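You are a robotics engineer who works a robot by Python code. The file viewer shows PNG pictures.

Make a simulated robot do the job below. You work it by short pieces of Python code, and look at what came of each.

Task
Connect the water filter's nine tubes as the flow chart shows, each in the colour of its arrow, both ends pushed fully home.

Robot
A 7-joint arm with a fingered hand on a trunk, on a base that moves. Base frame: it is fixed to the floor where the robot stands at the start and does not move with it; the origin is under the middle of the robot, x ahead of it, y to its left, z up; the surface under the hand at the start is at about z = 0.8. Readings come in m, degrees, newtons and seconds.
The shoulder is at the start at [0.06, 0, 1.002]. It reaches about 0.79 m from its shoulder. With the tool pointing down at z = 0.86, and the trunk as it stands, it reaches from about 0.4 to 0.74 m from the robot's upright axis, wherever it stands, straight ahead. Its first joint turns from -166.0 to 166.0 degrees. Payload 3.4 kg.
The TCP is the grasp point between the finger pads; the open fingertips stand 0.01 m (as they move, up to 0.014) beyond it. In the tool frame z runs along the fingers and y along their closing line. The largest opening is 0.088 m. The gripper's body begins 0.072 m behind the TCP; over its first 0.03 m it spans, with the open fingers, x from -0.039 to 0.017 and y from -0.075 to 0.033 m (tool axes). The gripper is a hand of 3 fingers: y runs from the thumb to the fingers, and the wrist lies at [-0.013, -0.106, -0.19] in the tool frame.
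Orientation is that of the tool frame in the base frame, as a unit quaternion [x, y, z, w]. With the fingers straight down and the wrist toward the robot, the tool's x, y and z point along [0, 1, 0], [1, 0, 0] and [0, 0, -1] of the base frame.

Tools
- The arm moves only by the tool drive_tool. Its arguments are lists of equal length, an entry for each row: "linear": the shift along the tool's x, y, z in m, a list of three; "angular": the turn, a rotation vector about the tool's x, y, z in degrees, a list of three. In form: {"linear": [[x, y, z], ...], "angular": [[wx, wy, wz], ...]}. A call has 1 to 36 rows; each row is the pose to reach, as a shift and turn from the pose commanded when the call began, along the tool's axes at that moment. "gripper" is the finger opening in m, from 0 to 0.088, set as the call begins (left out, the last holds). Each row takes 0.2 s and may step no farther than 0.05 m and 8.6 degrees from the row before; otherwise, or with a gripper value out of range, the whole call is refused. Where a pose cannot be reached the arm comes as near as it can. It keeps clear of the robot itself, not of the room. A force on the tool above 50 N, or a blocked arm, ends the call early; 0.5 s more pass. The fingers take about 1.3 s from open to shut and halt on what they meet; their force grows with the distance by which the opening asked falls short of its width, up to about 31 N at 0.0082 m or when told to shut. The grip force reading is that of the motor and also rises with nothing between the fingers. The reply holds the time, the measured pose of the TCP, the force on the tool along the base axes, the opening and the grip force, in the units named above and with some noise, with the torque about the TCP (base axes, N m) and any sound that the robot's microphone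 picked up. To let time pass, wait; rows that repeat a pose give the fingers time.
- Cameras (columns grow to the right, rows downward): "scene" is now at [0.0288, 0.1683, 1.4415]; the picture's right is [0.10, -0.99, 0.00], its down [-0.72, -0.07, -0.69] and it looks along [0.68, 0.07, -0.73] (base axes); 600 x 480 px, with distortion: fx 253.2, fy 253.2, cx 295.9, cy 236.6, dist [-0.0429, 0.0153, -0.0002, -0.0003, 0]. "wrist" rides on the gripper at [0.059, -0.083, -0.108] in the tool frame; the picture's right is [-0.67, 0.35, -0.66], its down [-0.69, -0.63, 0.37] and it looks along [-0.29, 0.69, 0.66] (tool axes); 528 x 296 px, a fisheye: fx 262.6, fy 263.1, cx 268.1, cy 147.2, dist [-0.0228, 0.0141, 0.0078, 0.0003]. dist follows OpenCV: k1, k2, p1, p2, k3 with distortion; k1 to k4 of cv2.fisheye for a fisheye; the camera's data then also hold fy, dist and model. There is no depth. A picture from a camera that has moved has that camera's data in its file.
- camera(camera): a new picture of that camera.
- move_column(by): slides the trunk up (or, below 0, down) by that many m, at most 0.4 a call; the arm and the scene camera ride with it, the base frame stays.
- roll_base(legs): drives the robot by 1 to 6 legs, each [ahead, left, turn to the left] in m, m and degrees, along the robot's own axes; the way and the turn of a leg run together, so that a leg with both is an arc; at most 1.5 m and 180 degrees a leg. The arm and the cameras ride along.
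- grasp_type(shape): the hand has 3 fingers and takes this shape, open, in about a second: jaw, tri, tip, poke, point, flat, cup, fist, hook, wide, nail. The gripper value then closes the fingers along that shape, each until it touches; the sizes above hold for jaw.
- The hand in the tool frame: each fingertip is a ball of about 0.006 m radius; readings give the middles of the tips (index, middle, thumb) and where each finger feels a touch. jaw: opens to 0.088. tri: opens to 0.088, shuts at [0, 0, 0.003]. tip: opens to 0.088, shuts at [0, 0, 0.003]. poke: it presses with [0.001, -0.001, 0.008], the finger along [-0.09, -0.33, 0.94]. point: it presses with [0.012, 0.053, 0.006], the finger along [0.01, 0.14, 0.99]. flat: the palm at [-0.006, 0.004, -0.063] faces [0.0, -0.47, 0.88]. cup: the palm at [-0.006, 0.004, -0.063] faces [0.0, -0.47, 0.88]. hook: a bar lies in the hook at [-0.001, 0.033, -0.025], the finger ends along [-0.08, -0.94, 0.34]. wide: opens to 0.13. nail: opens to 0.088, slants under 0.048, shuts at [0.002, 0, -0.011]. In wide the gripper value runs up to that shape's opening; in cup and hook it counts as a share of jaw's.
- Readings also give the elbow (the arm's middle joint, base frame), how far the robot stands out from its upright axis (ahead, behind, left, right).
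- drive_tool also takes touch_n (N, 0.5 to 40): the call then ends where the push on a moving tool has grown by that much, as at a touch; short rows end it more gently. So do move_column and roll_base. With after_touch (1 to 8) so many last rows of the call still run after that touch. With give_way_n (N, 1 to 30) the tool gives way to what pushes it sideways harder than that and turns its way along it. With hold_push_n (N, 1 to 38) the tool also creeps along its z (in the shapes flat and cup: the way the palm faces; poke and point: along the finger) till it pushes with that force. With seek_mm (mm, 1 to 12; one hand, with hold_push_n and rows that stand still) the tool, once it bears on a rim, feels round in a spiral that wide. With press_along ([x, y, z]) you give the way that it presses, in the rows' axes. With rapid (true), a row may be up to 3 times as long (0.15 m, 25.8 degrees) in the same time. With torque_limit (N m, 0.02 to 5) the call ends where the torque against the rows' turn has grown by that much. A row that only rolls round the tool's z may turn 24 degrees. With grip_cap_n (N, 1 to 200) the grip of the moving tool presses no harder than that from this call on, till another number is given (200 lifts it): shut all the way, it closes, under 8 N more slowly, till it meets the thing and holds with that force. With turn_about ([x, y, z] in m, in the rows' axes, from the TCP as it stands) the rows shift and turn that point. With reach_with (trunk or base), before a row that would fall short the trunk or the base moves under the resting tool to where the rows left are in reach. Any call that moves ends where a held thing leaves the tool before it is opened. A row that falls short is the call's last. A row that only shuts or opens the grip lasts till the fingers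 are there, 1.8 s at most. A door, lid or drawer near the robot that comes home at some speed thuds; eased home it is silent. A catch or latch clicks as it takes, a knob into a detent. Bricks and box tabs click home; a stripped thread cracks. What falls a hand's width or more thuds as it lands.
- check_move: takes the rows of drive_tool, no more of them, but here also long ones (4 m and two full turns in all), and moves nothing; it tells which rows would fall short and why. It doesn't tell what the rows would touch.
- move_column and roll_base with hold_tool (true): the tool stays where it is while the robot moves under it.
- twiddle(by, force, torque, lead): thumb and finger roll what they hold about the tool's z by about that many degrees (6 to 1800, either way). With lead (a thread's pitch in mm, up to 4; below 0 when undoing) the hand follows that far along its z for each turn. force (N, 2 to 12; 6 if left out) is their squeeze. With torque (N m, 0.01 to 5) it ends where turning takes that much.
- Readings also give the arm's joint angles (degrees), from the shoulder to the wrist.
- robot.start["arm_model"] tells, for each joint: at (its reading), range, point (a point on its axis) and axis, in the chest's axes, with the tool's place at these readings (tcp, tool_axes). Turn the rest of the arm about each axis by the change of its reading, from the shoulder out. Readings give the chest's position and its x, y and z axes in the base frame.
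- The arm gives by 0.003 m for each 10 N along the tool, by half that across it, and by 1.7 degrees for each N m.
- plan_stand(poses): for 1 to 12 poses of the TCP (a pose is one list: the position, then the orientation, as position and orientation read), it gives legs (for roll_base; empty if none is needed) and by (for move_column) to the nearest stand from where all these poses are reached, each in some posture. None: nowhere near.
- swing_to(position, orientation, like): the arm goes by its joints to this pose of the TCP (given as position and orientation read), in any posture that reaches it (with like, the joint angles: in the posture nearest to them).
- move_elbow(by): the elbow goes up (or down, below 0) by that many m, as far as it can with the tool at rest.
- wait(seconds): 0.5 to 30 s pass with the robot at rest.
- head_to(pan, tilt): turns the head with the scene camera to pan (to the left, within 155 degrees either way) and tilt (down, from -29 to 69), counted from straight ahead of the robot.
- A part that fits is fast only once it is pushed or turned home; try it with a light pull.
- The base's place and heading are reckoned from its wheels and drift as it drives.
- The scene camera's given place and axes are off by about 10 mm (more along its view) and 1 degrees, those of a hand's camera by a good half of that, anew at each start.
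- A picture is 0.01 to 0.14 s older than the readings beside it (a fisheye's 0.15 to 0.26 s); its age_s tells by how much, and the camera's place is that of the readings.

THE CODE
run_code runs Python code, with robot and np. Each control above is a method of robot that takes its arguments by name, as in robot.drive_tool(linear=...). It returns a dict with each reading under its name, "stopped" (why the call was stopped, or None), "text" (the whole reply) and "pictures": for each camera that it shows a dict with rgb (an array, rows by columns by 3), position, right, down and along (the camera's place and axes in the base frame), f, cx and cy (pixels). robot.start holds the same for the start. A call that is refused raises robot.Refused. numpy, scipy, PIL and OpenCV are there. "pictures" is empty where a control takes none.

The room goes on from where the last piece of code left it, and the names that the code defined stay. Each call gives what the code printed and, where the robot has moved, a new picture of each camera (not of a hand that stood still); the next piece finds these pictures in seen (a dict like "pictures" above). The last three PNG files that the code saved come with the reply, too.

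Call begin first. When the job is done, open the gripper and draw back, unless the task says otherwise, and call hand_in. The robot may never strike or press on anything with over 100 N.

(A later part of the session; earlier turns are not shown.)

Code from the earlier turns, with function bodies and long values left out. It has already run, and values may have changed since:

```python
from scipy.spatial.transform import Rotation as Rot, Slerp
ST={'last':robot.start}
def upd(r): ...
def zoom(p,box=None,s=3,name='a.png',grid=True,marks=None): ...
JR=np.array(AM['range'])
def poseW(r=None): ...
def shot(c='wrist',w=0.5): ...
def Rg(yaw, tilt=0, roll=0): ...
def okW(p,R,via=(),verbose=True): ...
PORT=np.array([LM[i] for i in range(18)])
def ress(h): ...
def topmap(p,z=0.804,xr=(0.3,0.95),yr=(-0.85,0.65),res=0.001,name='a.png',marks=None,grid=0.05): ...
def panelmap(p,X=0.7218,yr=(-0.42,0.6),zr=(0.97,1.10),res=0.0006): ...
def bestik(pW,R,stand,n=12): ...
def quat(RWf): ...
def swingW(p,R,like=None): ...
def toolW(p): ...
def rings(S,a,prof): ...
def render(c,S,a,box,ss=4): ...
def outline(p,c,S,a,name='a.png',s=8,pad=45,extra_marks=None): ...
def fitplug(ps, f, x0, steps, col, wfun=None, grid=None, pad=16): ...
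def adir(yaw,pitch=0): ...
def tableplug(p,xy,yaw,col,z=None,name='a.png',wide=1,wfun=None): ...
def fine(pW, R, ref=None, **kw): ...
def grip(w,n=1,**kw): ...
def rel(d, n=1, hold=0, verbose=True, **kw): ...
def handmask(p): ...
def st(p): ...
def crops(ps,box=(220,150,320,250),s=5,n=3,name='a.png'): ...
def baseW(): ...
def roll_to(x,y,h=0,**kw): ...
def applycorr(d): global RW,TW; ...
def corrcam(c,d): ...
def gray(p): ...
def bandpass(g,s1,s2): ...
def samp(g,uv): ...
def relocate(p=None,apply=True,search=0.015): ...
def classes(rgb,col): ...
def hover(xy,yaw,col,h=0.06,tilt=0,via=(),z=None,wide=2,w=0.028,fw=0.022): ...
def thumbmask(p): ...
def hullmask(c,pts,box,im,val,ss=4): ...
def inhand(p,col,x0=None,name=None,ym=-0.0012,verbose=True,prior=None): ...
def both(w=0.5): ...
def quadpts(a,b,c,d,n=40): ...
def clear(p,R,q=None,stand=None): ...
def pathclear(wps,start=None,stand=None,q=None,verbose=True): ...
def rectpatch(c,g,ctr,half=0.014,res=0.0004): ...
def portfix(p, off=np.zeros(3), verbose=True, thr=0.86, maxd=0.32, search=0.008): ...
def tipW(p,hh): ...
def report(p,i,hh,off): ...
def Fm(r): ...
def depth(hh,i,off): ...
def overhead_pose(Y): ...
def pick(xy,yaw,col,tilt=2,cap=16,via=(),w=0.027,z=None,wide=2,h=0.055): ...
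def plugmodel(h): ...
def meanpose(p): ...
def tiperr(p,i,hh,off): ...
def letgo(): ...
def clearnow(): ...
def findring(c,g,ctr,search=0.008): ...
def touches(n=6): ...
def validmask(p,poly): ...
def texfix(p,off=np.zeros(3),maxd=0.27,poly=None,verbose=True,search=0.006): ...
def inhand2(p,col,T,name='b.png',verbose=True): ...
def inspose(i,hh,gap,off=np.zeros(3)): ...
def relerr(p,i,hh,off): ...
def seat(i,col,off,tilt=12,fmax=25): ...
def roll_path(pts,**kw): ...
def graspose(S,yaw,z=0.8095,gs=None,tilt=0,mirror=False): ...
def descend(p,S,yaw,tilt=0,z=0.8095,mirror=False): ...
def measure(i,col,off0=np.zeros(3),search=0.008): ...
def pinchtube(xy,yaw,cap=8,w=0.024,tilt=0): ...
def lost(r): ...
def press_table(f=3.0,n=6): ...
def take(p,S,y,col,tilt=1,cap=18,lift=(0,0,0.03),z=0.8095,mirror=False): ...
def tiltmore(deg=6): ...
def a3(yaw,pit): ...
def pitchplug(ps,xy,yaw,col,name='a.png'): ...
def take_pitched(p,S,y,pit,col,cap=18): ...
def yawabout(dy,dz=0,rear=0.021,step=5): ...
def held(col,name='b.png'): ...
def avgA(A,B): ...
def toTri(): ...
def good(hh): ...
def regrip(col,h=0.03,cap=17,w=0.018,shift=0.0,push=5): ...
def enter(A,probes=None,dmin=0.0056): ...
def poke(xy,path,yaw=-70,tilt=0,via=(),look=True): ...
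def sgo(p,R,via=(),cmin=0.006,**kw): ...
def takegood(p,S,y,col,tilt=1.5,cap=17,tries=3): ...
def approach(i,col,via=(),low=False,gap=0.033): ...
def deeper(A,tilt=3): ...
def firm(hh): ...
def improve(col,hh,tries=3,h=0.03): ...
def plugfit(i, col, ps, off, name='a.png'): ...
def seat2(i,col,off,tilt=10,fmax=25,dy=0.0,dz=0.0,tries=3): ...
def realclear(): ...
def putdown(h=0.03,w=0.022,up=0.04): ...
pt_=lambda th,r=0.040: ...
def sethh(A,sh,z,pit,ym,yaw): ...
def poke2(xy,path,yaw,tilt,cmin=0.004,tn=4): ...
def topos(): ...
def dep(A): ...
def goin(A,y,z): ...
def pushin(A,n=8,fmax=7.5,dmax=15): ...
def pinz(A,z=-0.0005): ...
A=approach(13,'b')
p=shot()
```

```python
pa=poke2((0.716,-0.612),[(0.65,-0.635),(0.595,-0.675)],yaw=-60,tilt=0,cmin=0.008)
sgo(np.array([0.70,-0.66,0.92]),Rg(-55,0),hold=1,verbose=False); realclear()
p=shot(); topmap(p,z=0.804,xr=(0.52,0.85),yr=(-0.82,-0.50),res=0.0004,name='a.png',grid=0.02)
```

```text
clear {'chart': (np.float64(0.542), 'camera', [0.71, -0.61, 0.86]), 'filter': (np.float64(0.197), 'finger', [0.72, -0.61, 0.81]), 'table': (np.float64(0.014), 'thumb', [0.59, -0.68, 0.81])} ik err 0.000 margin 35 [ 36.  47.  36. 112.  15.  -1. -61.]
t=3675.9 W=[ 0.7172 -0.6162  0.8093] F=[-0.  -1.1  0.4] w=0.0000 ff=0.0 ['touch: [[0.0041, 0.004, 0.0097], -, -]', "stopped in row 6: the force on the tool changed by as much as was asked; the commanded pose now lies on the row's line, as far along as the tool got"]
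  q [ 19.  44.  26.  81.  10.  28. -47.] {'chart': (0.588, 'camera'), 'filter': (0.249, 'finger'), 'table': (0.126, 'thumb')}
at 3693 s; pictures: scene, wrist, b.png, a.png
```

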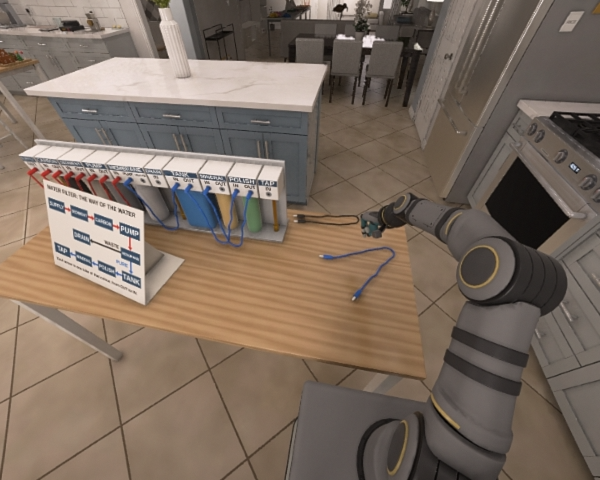

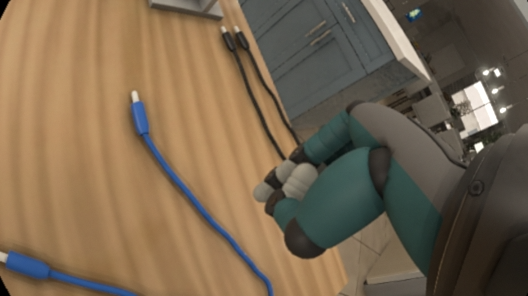

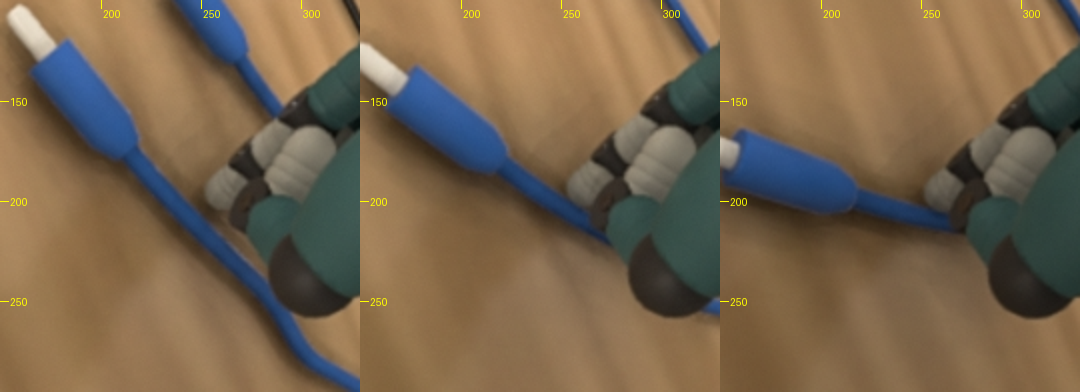

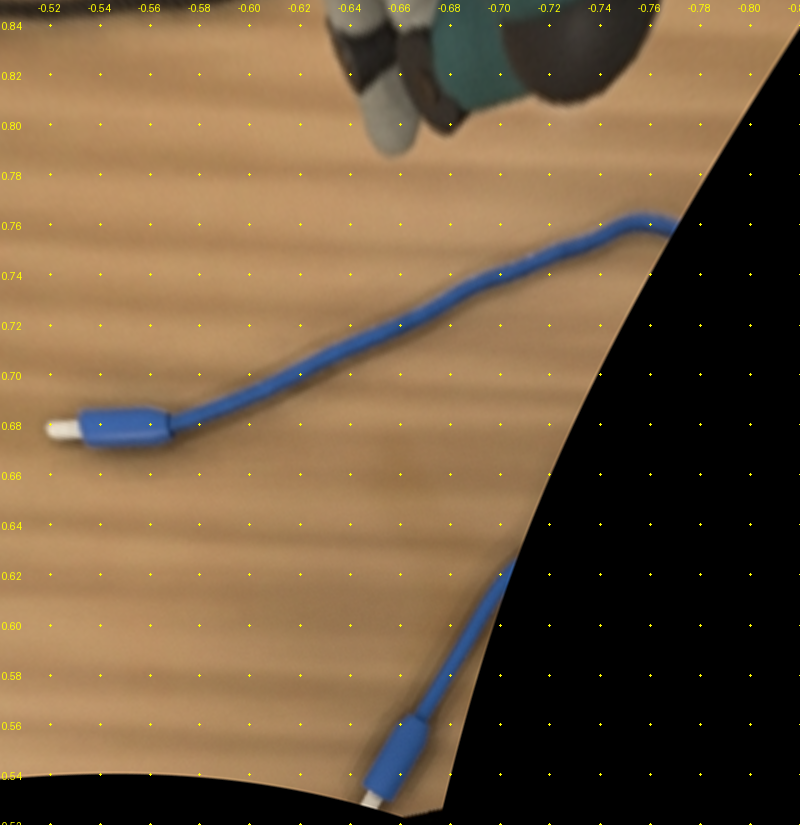

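```python
pa=poke2((0.702,-0.584),[(0.665,-0.592),(0.615,-0.59)],yaw=-50,tilt=0,cmin=0.008)
```

```text
clear {'chart': (np.float64(0.532), 'camera', [0.7, -0.59, 0.86]), 'filter': (np.float64(0.165), 'finger', [0.7, -0.59, 0.81]), 'table': (np.float64(0.014), 'thumb', [0.61, -0.59, 0.81])} ik err 0.000 margin 44 [ 20.  50.  32. 103.   8.   4. -52.]
t=3699.5 W=[ 0.7022 -0.5866  0.8091] F=[0.4 0.5 0. ] w=0.0000 ff=0.0 ['touch: [[0.004, 0.0042, 0.0085], -, -]', "stopped in row 6: the force on the tool changed by as much as was asked; the commanded pose now lies on the row's line, as far along as the tool got"]
at 3709 s; pictures: scene, wrist, b.png, a.png
```

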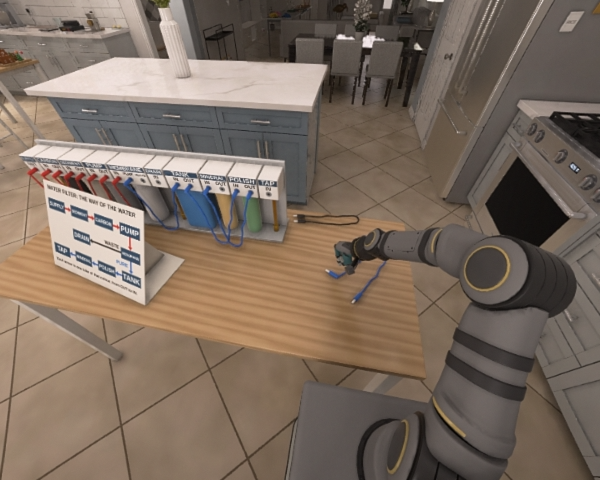

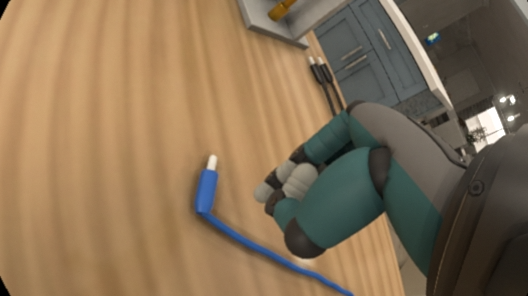

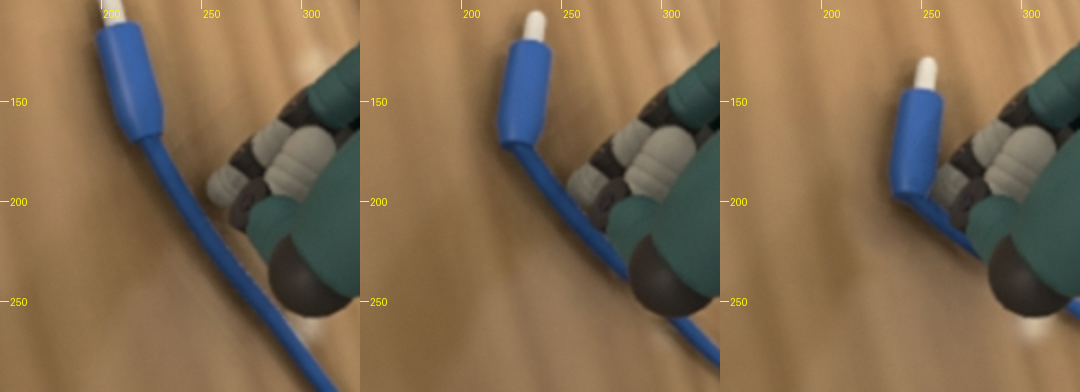

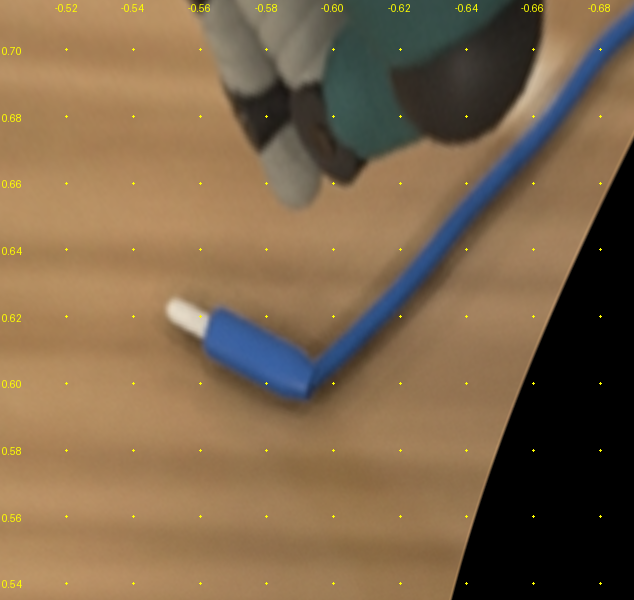

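```python
S,y=tableplug(pa,(0.617,-0.564),62,'b',wide=2,wfun=handmask)
gp,gR=graspose(S,y,tilt=1.5)
via=[(np.array([0.61,-0.58,0.87]),Rg(0,0))]
print(JR)
pathclear(via+[(gp+[0,0,0.045]+adir(y)*0.022,gR),(gp,gR)]); print(okW(gp,gR,via+[(gp+[0,0,0.045]+adir(y)*0.022,gR)]))
```

```text
plug [ 0.6151 -0.5649  0.8063] yaw 61.6 loss 291.4
[[-164.  164.]
 [ -84.  118.]
 [-147.  147.]
 [   2.  147.]
 [-164.  164.]
 [-115.  115.]
 [-172.  172.]]
clear {'chart': (np.float64(0.49), 'palm', [0.62, -0.56, 0.85]), 'filter': (np.float64(0.164), 'flange', [0.62, -0.56, 0.85]), 'table': (np.float64(0.015), 'thumb', [0.61, -0.57, 0.81])} ik err 0.016 margin 6 [  -7.   94.   47.    9.  -22.  106. -137.]
NOT OK [ 0.6097 -0.5747  0.8095] would fall short: row 7, 8 (row 7: the arm is stretched; short by 0.004 m and 8.0 degrees; the last pose is in reach with the trunk moved by -0.05 m; with reach_with the robot looks for a place from which the rows are in reach)
fingertips at the last pose, as now bent (base frame): [[0.785, -0.298, 0.806], [0.789, -0.29, 0.849], [0.788, -0.302, 0.844]]
False
at 3709 s; pictures: scene, wrist, a.png
```

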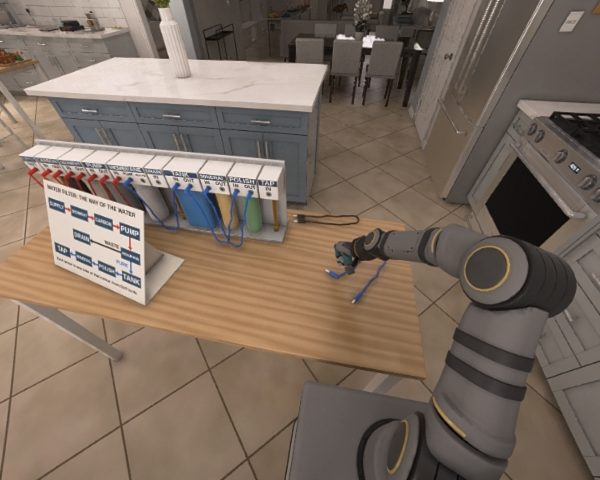

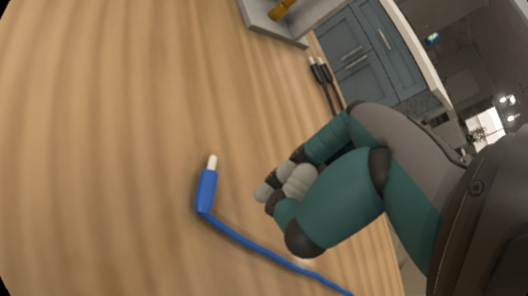

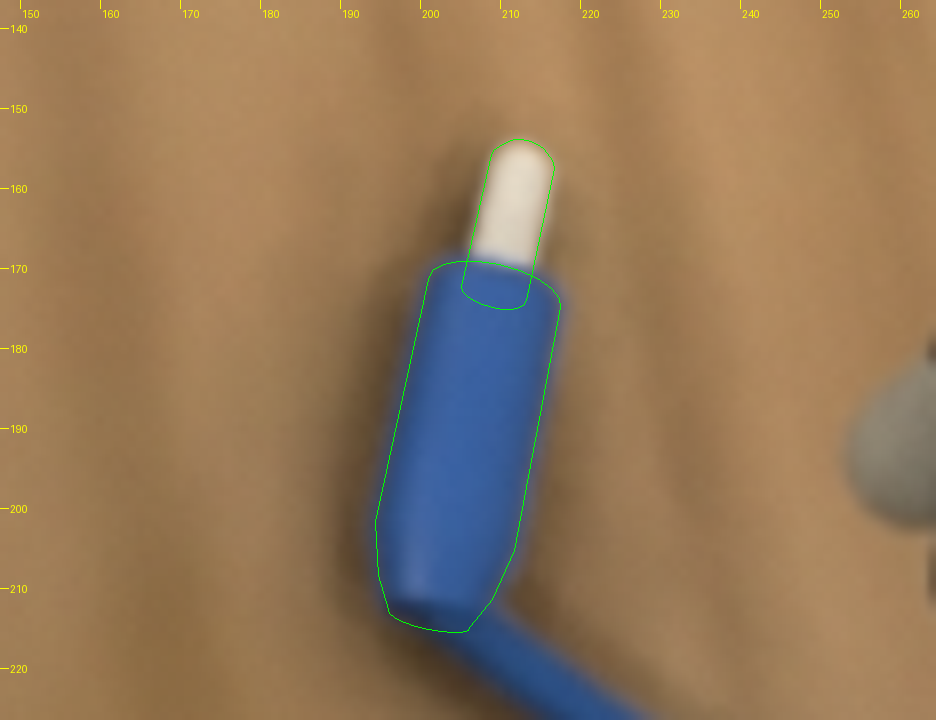

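```python
upd(robot.grasp_type(shape='tri')); upd(robot.drive_tool(linear=[[0,0,0]],angular=[[0,0,0]],gripper=0.023))
sgo(np.array([0.61,-0.58,0.88]),Rg(0,0),hold=1,verbose=False); realclear()
r=roll_to(0.08,-0.485,0,hold_tool=True); realclear()
r=roll_to(0.148,-0.485,0,hold_tool=True); realclear(); upd(robot.head_to(pan=-5,tilt=48)); p=relocate()
hp=gp+[0,0,0.045]+adir(y)*0.022
pathclear([(hp,gR),(gp,gR)]); print(okW(gp,gR,[(hp,gR)]))
```

```text
q [ 28.  59.  49.  81.  -5.  51. -84.] {'chart': (0.504, 'finger'), 'filter': (0.202, 'finger'), 'table': (0.086, 'thumb')}
base [ 0.0784 -0.483   0.1557] stopped None [] w 0.0234
  q [  47.   65.   46.   65.   -6.   73. -106.] {'chart': (0.499, 'finger'), 'filter': (0.2, 'palm'), 'table': (0.084, 'thumb')}
base [ 0.1493 -0.485   0.0323] stopped None [] w 0.0234
  q [  60.   54.   49.   90.   -4.   64. -109.] {'chart': (0.5, 'finger'), 'filter': (0.199, 'finger'), 'table': (0.085, 'thumb')}
relocate [ 0.0021 -0.0021 -0.1056] scores [0.95 0.88 0.95 0.97 0.97 0.96 0.89 0.93 0.9  0.   0.   0.  ]
base [ 0.1508 -0.4875 -0.0733]
clear {'chart': (np.float64(0.482), 'upper', [0.62, -0.56, 0.85]), 'filter': (np.float64(0.164), 'flange', [0.62, -0.56, 0.85]), 'table': (np.float64(0.015), 'thumb', [0.61, -0.57, 0.81])} ik err 0.000 margin 20 [  40.   73.   46.   66.  -29.   91. -149.]
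True
at 3724 s; pictures: scene, wrist
```

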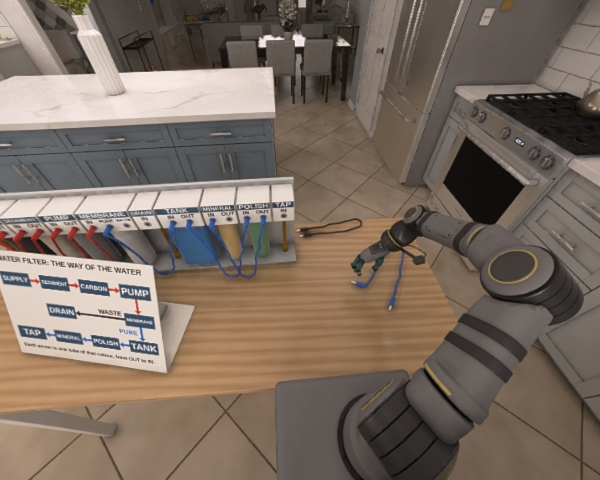

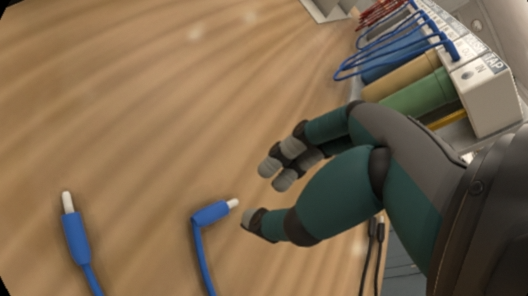

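```python
p0_=shot()
p,S,y=hover(S[:2],y,'b',h=0.045,tilt=1.5,w=0.023,wide=3); realclear()
hh=take(p,S,y,'b',tilt=1.5,cap=17)
hh=improve('b',hh); realclear()
```

```text
t=3726.4 p=[ 0.7874 -0.2682  0.8543] F=[0.1, -0.6, 0.1] w=0.0234 ff=0.1 q=[37.5, 68.4, 47.5, 64.5, -26.1, 95.6, -146.5] stopped=None err mm [-0.4  1.5 -0.2] deg 0.3 ["joints allow a turn about the tool's z of: [360.0, -50.0]"]
plug [ 0.6169 -0.5629  0.8063] yaw 63.6 loss 381.7
  q [  38.   68.   48.   64.  -26.   96. -146.] {'chart': (0.48, 'upper'), 'filter': (0.162, 'flange'), 'table': (0.06, 'thumb')}
{'chart': (0.515, 'palm'), 'filter': (0.186, 'wrist'), 'table': (0.015, 'thumb')}
  lateral err [-0.   0.2] h 0.0140
t=3730.5 W=[ 0.6117 -0.5719  0.8089] F=[0.2 0.  0.2] w=0.0240 ff=0.0 ['touch: [[0.0115, 0.0178, 0.0106], -, [0.0028, -0.0212, 0.0104]]', "stopped in row 6: the force on the tool changed by as much as was asked; the commanded pose now lies on the row's line, as far along as the tool got"]
  on table z 0.8110 Fz 4.3 [[0.0102, 0.0195, 0.0105], None, [0.0038, -0.0232, 0.0106]]
  t=3738.6 w=0.0078 ff=17.2 ti
  in hand: shoulder -13.2 z 3.6 pitch -0.3 kink -97 | touch y -1.6 z 2.6 yaw 1.9 pitch -2.2 tip [-29.2  -2.6   2.7] loss 11
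  grip good
  on table z 0.8099 Fz 3.8 [[0.0109, 0.0156, 0.0099], None, [0.0031, -0.0186, 0.0112]]
  closed w 0.006 [[0.0078, 0.0085, 0.0043], [-0.007, 0.0116, 0.0028], [0.0, -0.0108, 0.0024]]
  t=3751.0 w=0.0063 ff=17.1 ti
  in hand: shoulder -10.7 z 3.2 pitch 5.1 kink -100 | touch y -0.7 z 3.4 yaw -2.1 pitch -9.6 tip [-26.6   0.3   4.2] loss 20
  GRIP DOUBTFUL
  on table z 0.8091 Fz 3.5 [[0.0106, 0.015, 0.0093], None, [0.0032, -0.0187, 0.0106]]
  closed w 0.0068 [[0.0079, 0.0091, 0.003], [-0.0084, 0.0089, 0.0033], [-0.0013, -0.0096, 0.003]]
  t=3766.6 w=0.0061 ff=17.2 ti
  in hand: shoulder -8.3 z 3.3 pitch -18.0 kink -78 | touch y -0.2 z 3.3 yaw -1.1 pitch -8.7 tip [-23.6   0.3  -2.7] loss 18
  GRIP DOUBTFUL
  on table z 0.8109 Fz 2.4 [[0.0113, 0.0142, 0.0104], None, [0.0036, -0.018, 0.0112]]
  closed w 0.0078 [[0.0073, 0.01, 0.0028], [-0.0072, 0.0101, 0.003], [0.0002, -0.0103, 0.0023]]
  t=3778.4 w=0.0069 ff=16.9 ti
  in hand: shoulder -10.0 z 4.1 pitch 0.3 kink -100 | touch y -0.7 z 2.9 yaw -1.4 pitch -2.5 tip [-26.   -0.    3.2] loss 10
  q [  39.   68.   45.   66.  -27.   94. -152.] {'chart': (0.483, 'upper'), 'filter': (0.185, 'flange'), 'table': (0.044, 'thumb')}
at 3778 s; pictures: scene, wrist, a.png, b.png
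```

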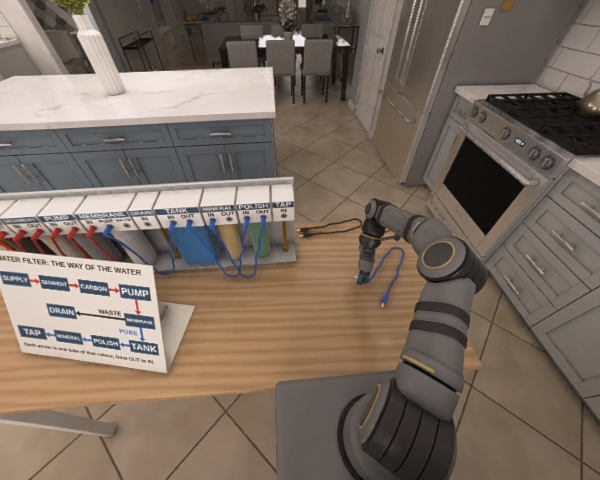

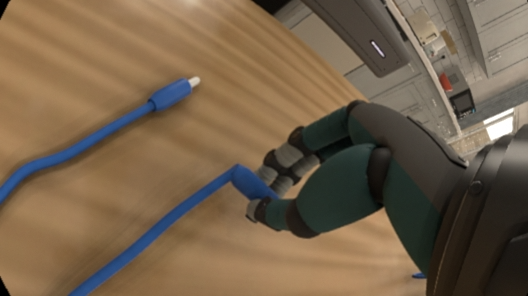

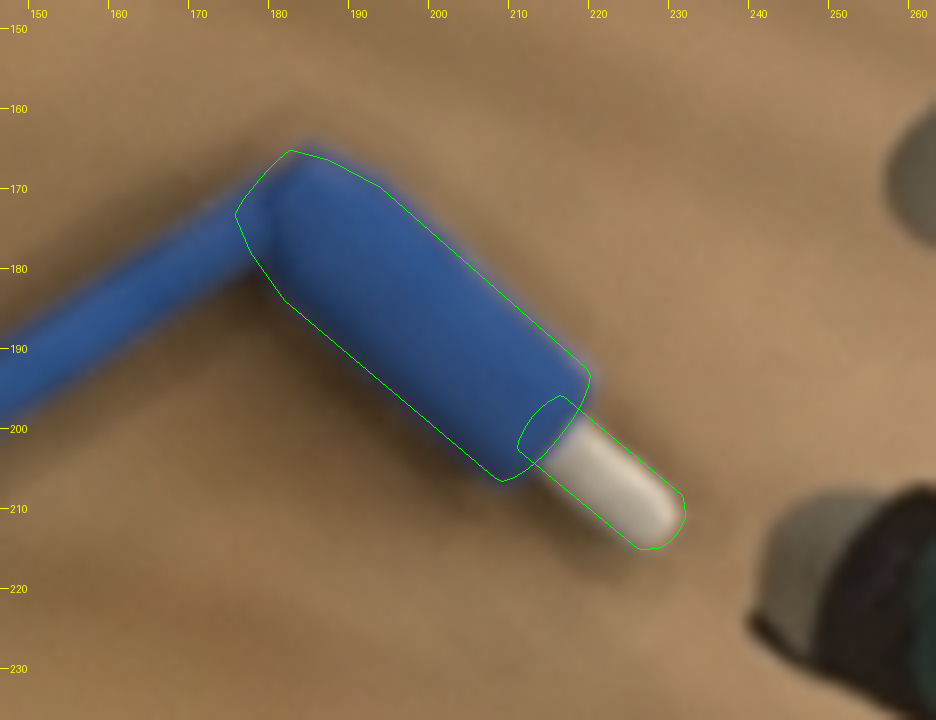

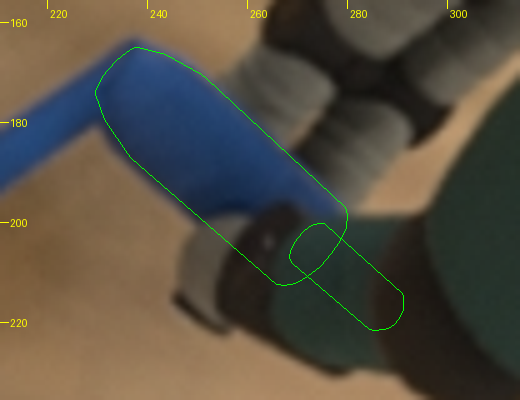

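```python
sgo(np.array([0.585,-0.45,0.842]),Rg(20,1.5),step=0.01,astep=4,hold=1,verbose=False)
sgo(np.array([0.588,-0.46,0.840]),Rg(15,1.5),step=0.01,astep=4,hold=1,verbose=False); realclear()
hh=held('b')
hh=regrip('b',h=0.03,cap=17,shift=0.002)
hh=improve('b',hh)
```

```text
q [  48.   55.   49.  100.   -5.   54. -112.] {'chart': (0.395, 'finger'), 'filter': (0.135, 'palm'), 'table': (0.044, 'thumb')}
  t=3783.4 w=0.0084 ff=11.6 ti
  in hand: shoulder -10.7 z 3.5 pitch -3.3 kink -116 | touch y -0.8 z 3.4 yaw -3.2 pitch -8.3 tip [-26.6   0.7   1.6] loss 56
  on table z 0.8099 Fz 3.9 [[0.012, 0.0163, 0.0096], None, [0.0028, -0.0177, 0.0096]]
  closed w 0.0086 [[0.0076, 0.0095, 0.0033], [-0.007, 0.0092, 0.0031], [0.0, -0.0123, 0.0019]]
  t=3795.1 w=0.0074 ff=17.3 ti
  in hand: shoulder -12.6 z 3.1 pitch 1.2 kink -121 | touch y -1.4 z 3.1 yaw -0.7 pitch -1.7 tip [-28.6  -1.1   3.2] loss 113
  GRIP DOUBTFUL
  on table z 0.8103 Fz 2.5 [[0.0106, 0.015, 0.01], None, None]
  closed w 0.0061 [[0.0067, 0.0099, 0.0029], [-0.0093, 0.008, 0.003], [0.0007, -0.0116, 0.0032]]
  t=3805.4 w=0.0053 ff=16.9 ti
  in hand: shoulder -12.3 z 3.4 pitch 0.1 kink -120 | touch y -2.0 z 3.4 yaw 0.3 pitch 4.9 tip [-28.3  -2.1   3.5] loss 104
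  GRIP DOUBTFUL
  on table z 0.8102 Fz 3.7 [[0.0101, 0.0146, 0.0097], None, [0.0031, -0.0162, 0.0105]]
  closed w 0.0125 [[0.0081, 0.011, 0.0034], [-0.0079, 0.0109, 0.0029], [0.0016, -0.01, 0.0022]]
  t=3818.7 w=0.0123 ff=16.8 ti
  in hand: shoulder -11.3 z 2.5 pitch -3.6 kink -115 | touch y 0.3 z 2.5 yaw 5.4 pitch 1.1 tip [-27.2  -2.2   1.2] loss 155
  grip good
  on table z 0.8106 Fz 3.0 [[0.0103, 0.0149, 0.0104], None, [0.003, -0.0188, 0.0107]]
  closed w 0.0098 [[0.0065, 0.0085, 0.0026], [-0.0077, 0.0091, 0.002], [0.0003, -0.0105, 0.0022]]
  t=3829.0 w=0.0099 ff=16.6 ti
  in hand: shoulder -11.5 z 3.0 pitch -3.7 kink -117 | touch y -1.0 z 2.2 yaw 1.3 pitch -9.6 tip [-27.5  -1.7   0.6] loss 108
at 3829 s; pictures: scene, wrist, b.png
```

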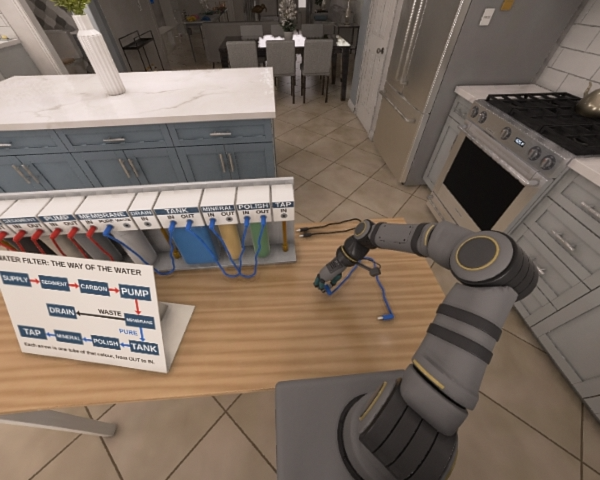

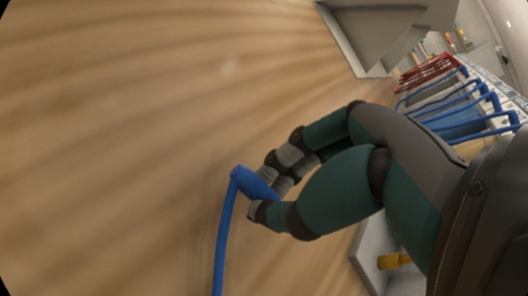

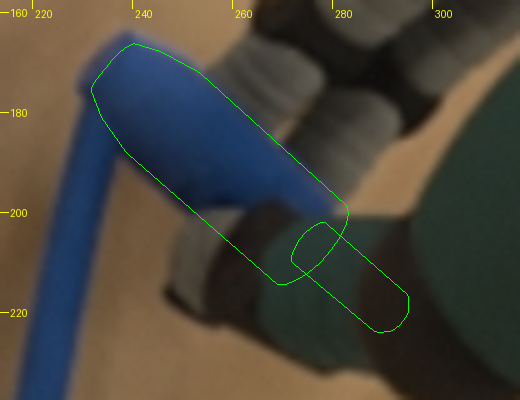

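```python
via=[(np.array([0.60,-0.49,0.90]),Rg(15,1)),(np.array([0.60,-0.53,1.05]),Rg(0,0)),(np.array([0.58,-0.53,1.18]),Rg(0,0))]
sgo(*via[1],via=via[:1],step=0.01,hold=1,verbose=False)
sgo(np.array([0.565,-0.51,1.27]),Rg(0,0),via=via[2:],step=0.01,hold=1,verbose=False); realclear()
upd(robot.wait(seconds=2))
hh=held('b'); ps=shot('scene'); zoom(ps,(240,100,460,380),s=3,name='a.png')
```

```text
q [ 53.  26.  61.  50.  16. 113. -79.] {'chart': (0.476, 'finger'), 'filter': (0.265, 'tip'), 'table': (0.366, 'upper')}
  t=3844.2 w=0.0082 ff=17.0 ti
  in hand: shoulder -8.7 z 3.1 pitch -4.3 kink -94 | touch y -1.5 z 1.9 yaw -0.2 pitch -13.8 tip [-24.7  -1.4   0.5] loss 60
at 3845 s; pictures: scene, wrist, b.png, a.png
```

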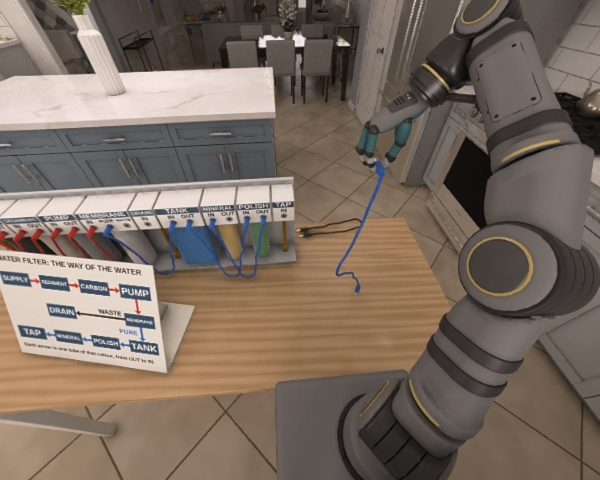

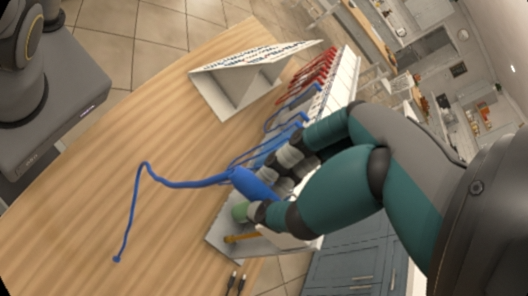

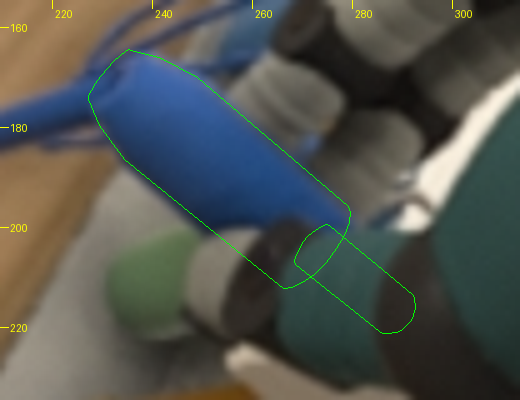

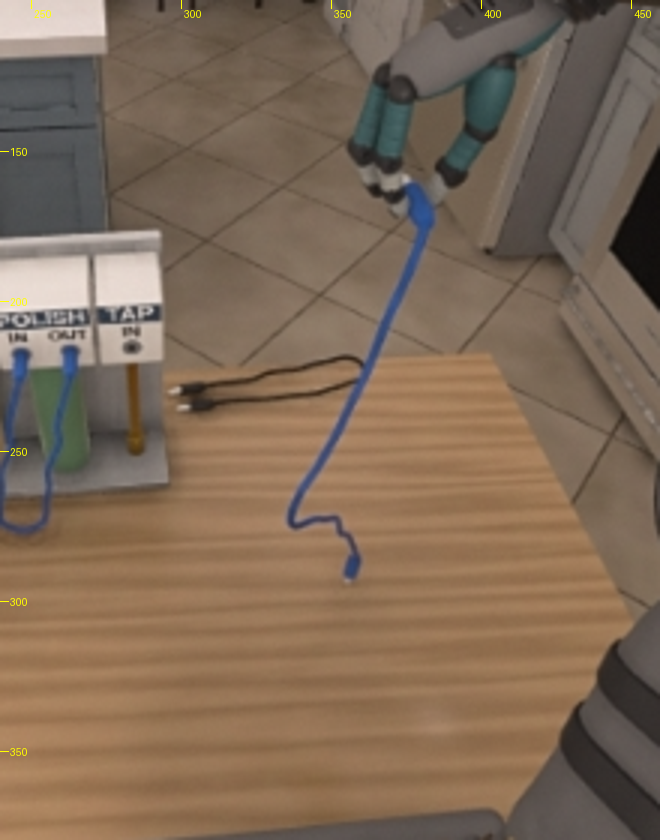

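```python
ims=[]
for P in ([0.535,-0.51,1.265],[0.52,-0.51,1.215],[0.50,-0.46,1.17],[0.53,-0.41,1.11]):
    sgo(np.array(P),Rg(0,0),step=0.008,hold=1,verbose=False)
    ims.append(shot('scene')); realclear()
hh=held('b')
crops(ims,box=(270,140,430,370),s=2,name='a.png',n=4)
```

```text
q [ 67.  16.  63.  62.  24. 111. -86.] {'chart': (0.472, 'finger'), 'filter': (0.277, 'tip'), 'table': (0.453, 'forearm')}
  q [  85.    3.   66.   83.   34.  107. -102.] {'chart': (0.452, 'finger'), 'filter': (0.26, 'tip'), 'table': (0.418, 'thumb')}
  q [  85.  -16.   59.  100.   48.  106. -113.] {'chart': (0.389, 'finger'), 'filter': (0.235, 'tip'), 'table': (0.376, 'thumb')}
  q [  87.  -13.   74.  106.   48.   90. -111.] {'chart': (0.324, 'finger'), 'filter': (0.183, 'tip'), 'table': (0.316, 'thumb')}
  t=3861.9 w=0.0089 ff=16.8 ti
  in hand: shoulder -10.9 z 3.1 pitch -3.2 kink -82 | touch y -1.2 z 2.6 yaw 0.9 pitch 1.1 tip [-26.9  -1.6   1.7] loss 38
at 3862 s; pictures: scene, wrist, b.png, a.png
```

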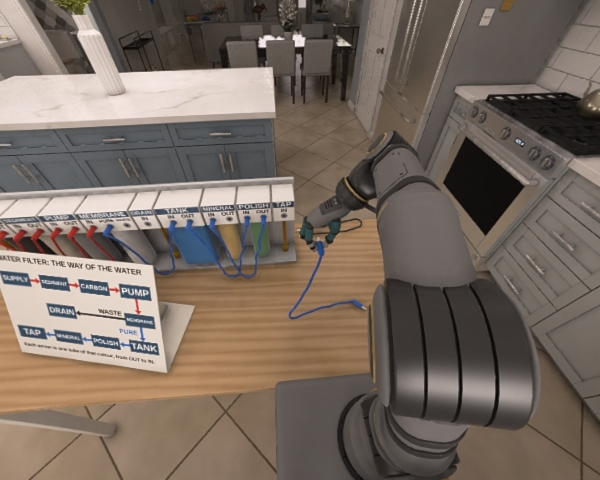

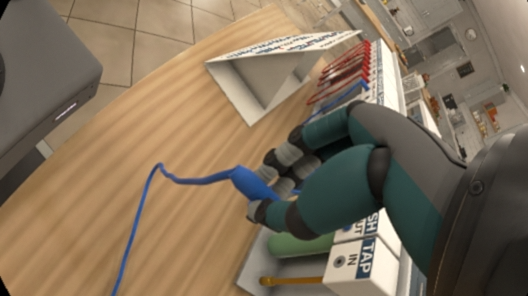

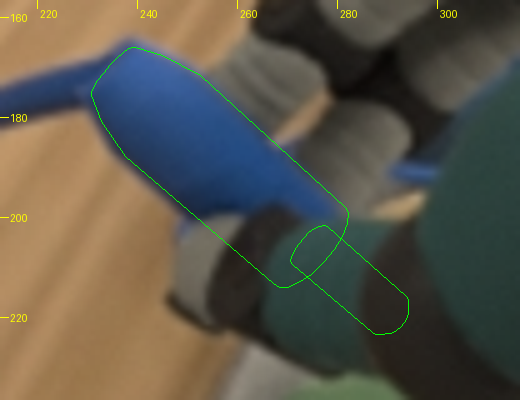

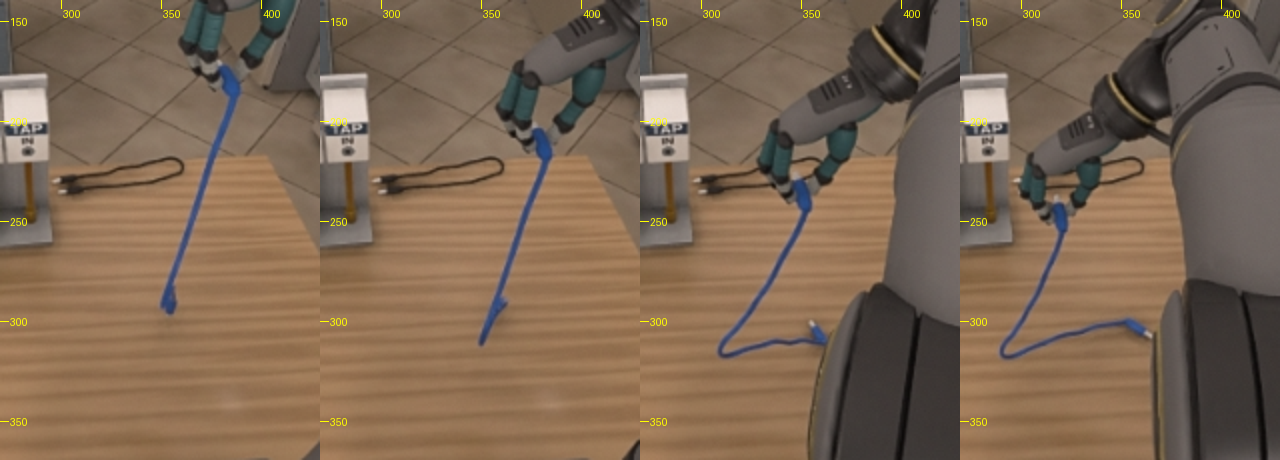

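```python
sgo(np.array([0.62,-0.36,1.095]),Rg(0,0),step=0.012,hold=1,verbose=False); realclear()
p=relocate()
A=approach(17,'b'); realclear()
print(A['off'],A['hh'],ST['last']['width'])
```

```text
q [ 130.  -32.  114.   84.   64.   95. -107.] {'chart': (0.281, 'finger'), 'filter': (0.089, 'tip'), 'table': (0.301, 'thumb')}
relocate [-0.     -0.0001  0.0125] scores [0.38 0.88 0.95 0.96 0.97 0.96 0.9  0.92 0.9  0.   0.   0.  ]
base [ 0.1502 -0.4866 -0.0608]
clear {'chart': (np.float64(0.271), 'finger', [0.66, -0.34, 1.03]), 'filter': (np.float64(0.043), 'palm', [0.66, -0.34, 1.03]), 'table': (np.float64(0.232), 'thumb', [0.66, -0.34, 1.03])} ik err 0.000 margin 18 [ 137.  -43.  120.   80.   72.   90. -111.]
  texfix mm [ 1.4 -0.7 -0.6] n 2186 rms 0.35
  ring mm [ 1.4 -0.5 -0.6] 0.94
  in hand: shoulder -10.8 z 3.3 pitch -0.8 kink -102 | touch y -1.2 z 2.8 yaw 0.6 pitch -1.1 tip [-26.7  -1.4   2.5] loss 13
  q [ 137.  -44.  120.   80.   73.   91. -111.] {'chart': (0.271, 'finger'), 'filter': (0.043, 'palm'), 'table': (0.231, 'thumb')}
[ 0.0014 -0.0005 -0.0006] {'S': array([-0.0107, -0.0013,  0.0027]), 'a': array([-0.9999, -0.0099, -0.0129]), 'x': array([  -0.0108,    0.0033,   -0.8256, -101.7352]), 'loss': np.float64(12.63575553894043)} 0.0088
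at 3872 s; pictures: scene, wrist, b.png, a.png
```

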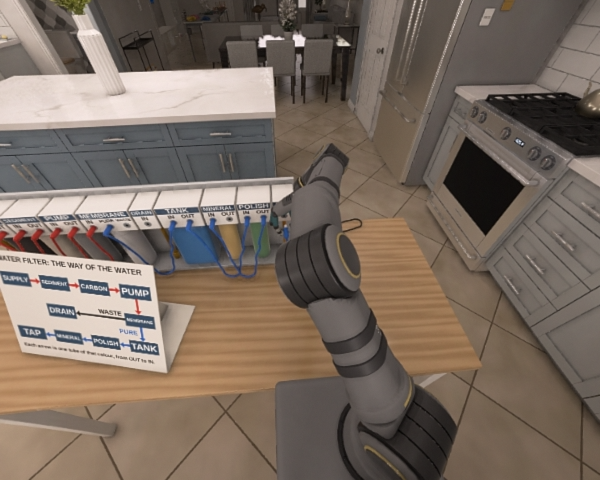

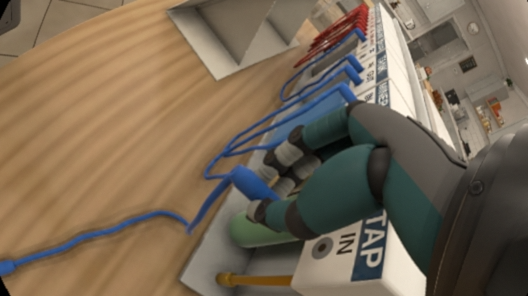

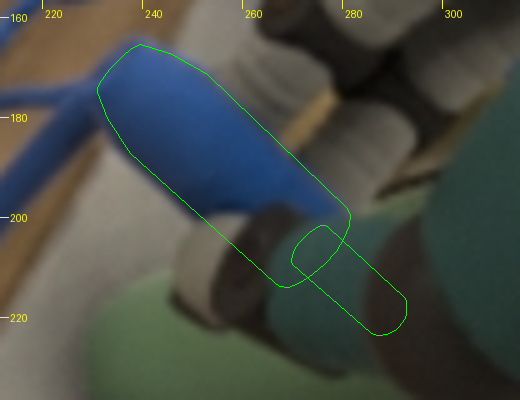

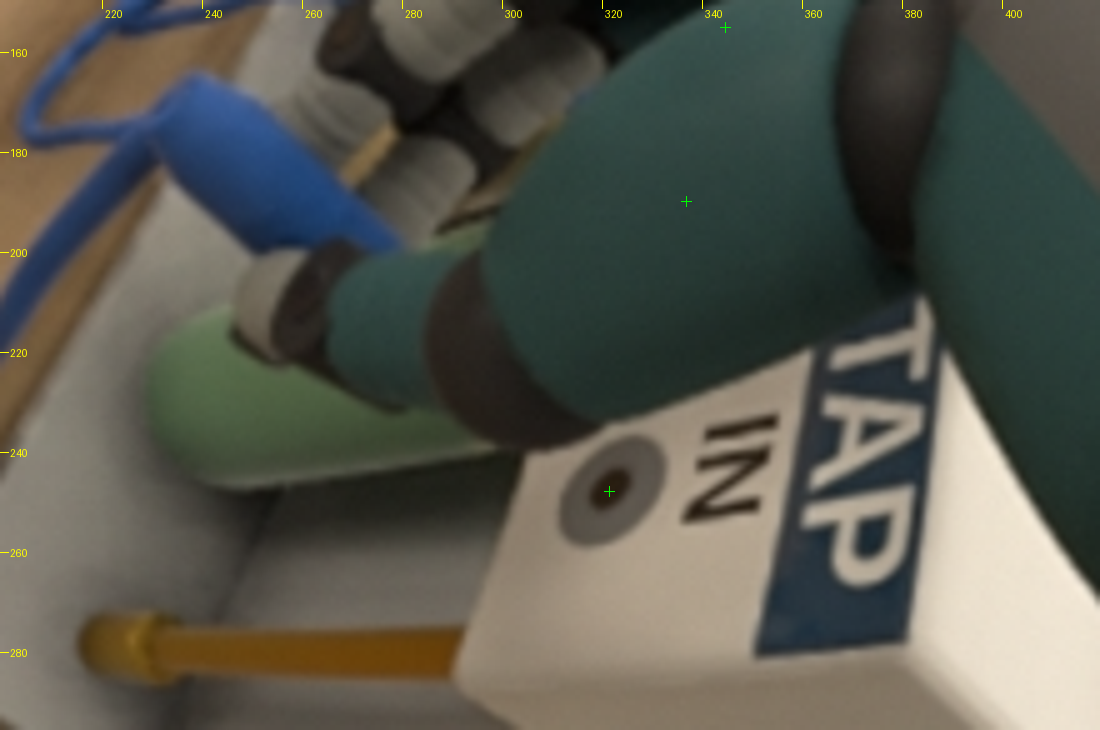

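```python
def enter2(A,probes,dmin=0.0047,pretilt=2):
    i,off,hh,p=A['i'],A['off'],A['hh'],A['p']
    pp,R=inspose(i,hh,0.005,off); 
    R=Rg(np.clip(-np.degrees(np.arcsin(hh['a'][1])),-6,6),max(np.degrees(np.arcsin(hh['a'][2])),-2)); pp=PORT[i]+off-[0.005,0,0]-R@(hh['S']+hh['a']*0.016)
    pt,Rt=toolW(p); Rd=Rt.T@R; d=Rt.T@(pp-pt); n=3; rv=np.degrees(Rot.from_matrix(Rd).as_rotvec())
    upd(robot.drive_tool(linear=[(d*(k+1)/n).tolist() for k in range(n)]+[d.tolist()],angular=[(rv*(k+1)/n).tolist() for k in range(n)]+[rv.tolist()]))
    for y,z in probes:
        e=dep(A); rel([-0.004-e[0],(y/1000-e[1])*0.9,(z/1000-e[2])*0.9],1,hold=1,verbose=False)
        r=rel([0.0115,0,0],10,touch_n=2.0,verbose=False)
        if lost(r): print('LOST'); return False
        e=dep(A); print('  probe',(y,z),(e*1000).round(1),Fm(ST['last']).round(1),r['width'])
        if e[0]>dmin:
            tiltmore(pretilt); pushin(A,n=9,fmax=7,dmax=15); e=dep(A); print('  final',(e*1000).round(1))
            p=shot(); crops([A['p'],p],box=(220,160,320,250),name='c.png',n=2)
            return e[0]>0.0095
        rel([-0.005-max(e[0],0),0,0],2,hold=1,verbose=False)
    return False
PR3=[(0.9,-0.2),(1.6,-1.8),(1.8,1.5),(-0.6,0.8),(2.8,-0.4),(-0.5,-1.8)]
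ok=enter2(A,PR3); print(ok); realclear()
```

```text
probe (0.9, -0.2) [ 3.3  0.6 -0.2] [-0.5 -0.3  0. ] 0.008
  probe (1.6, -1.8) [ 4.   1.5 -2.2] [-0.4 -0.5  0.5] 0.0079
  probe (1.8, 1.5) [2.2 2.2 2.1] [-0.7  0.2  0.1] 0.0083
  probe (-0.6, 0.8) [ 3.5  0.1 -0.4] [-0.2 -0.1  0.3] 0.0089
  probe (2.8, -0.4) [ 6.5 -0.2 -0.2] [-1.2 -1.2  0.3] 0.0089
  tilted F [-1.2 -1.5 -0.4] w 0.0097 [5.5 2.5 0.3]
   [ 5.9  2.1 -0.1] [-2.1 -0.8 -0.2] 0.0099
   [6.3 0.5 0.4] [-3.3 -1.4 -0.5] 0.0092
   [10.5 -0.2 -0.1] [-4.  -0.5 -0.1] 0.0091
   [11.7  0.7  0.7] [-3.8 -0.6 -0.7] 0.0091
   [10.4  1.5  0.7] [-7.2 -0.4 -0.9] 0.0091
  final [10.6  1.2  0.6]
True
  q [ 147.  -54.  121.   61.   80.   95. -106.] {'chart': (0.291, 'finger'), 'filter': (-0.002, 'finger'), 'table': (0.23, 'thumb')}
at 3917 s; pictures: scene, wrist, c.png
```

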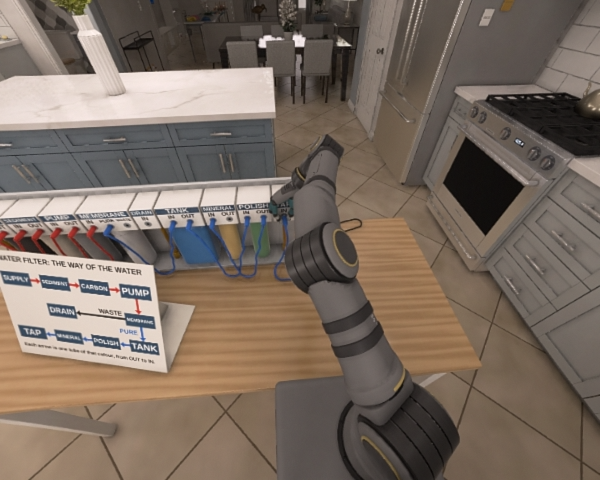

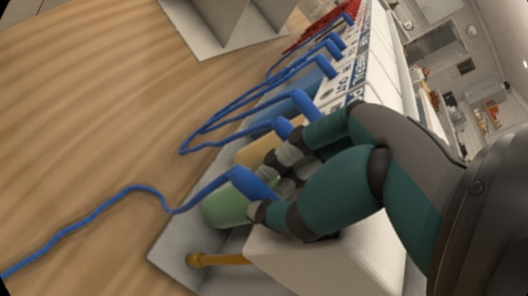

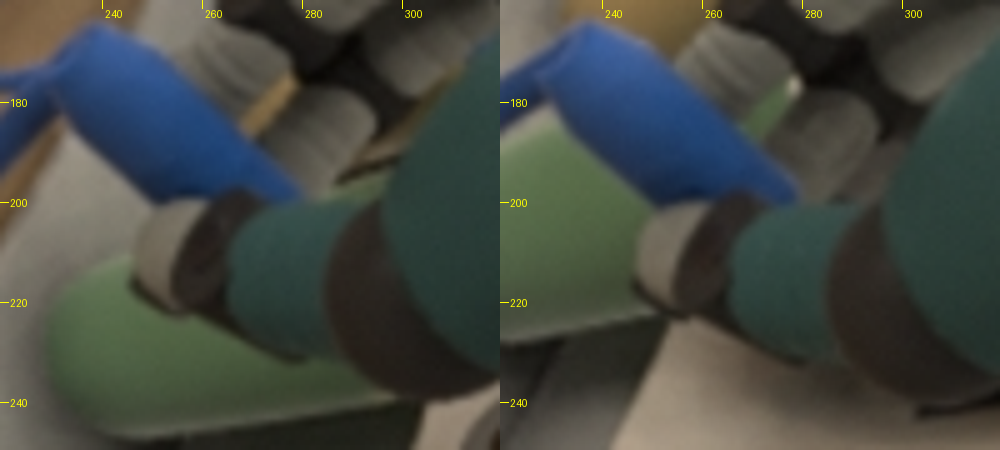

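```python
tiltmore(3); pushin(A,n=3,fmax=7,dmax=14)
letgo()
p=shot(); zoom(p,(150,150,330,296),s=5,name='a.png'); realclear()
```

```text
tilted F [-6.9 -1.1 -0.2] w 0.0087 [11.5  0.4  1.1]
   [11.6  0.4  1.3] [-6.4 -1.5 -0.2] 0.0087
   [12.6  0.6  1.5] [-8.3 -0.6 -1.1] 0.0086
  q [ 141.  -45.  116.   64.   76.   98. -104.] {'chart': (0.286, 'finger'), 'filter': (0.028, 'tip'), 'table': (0.278, 'upper')}
at 3925 s; pictures: scene, wrist, a.png
```

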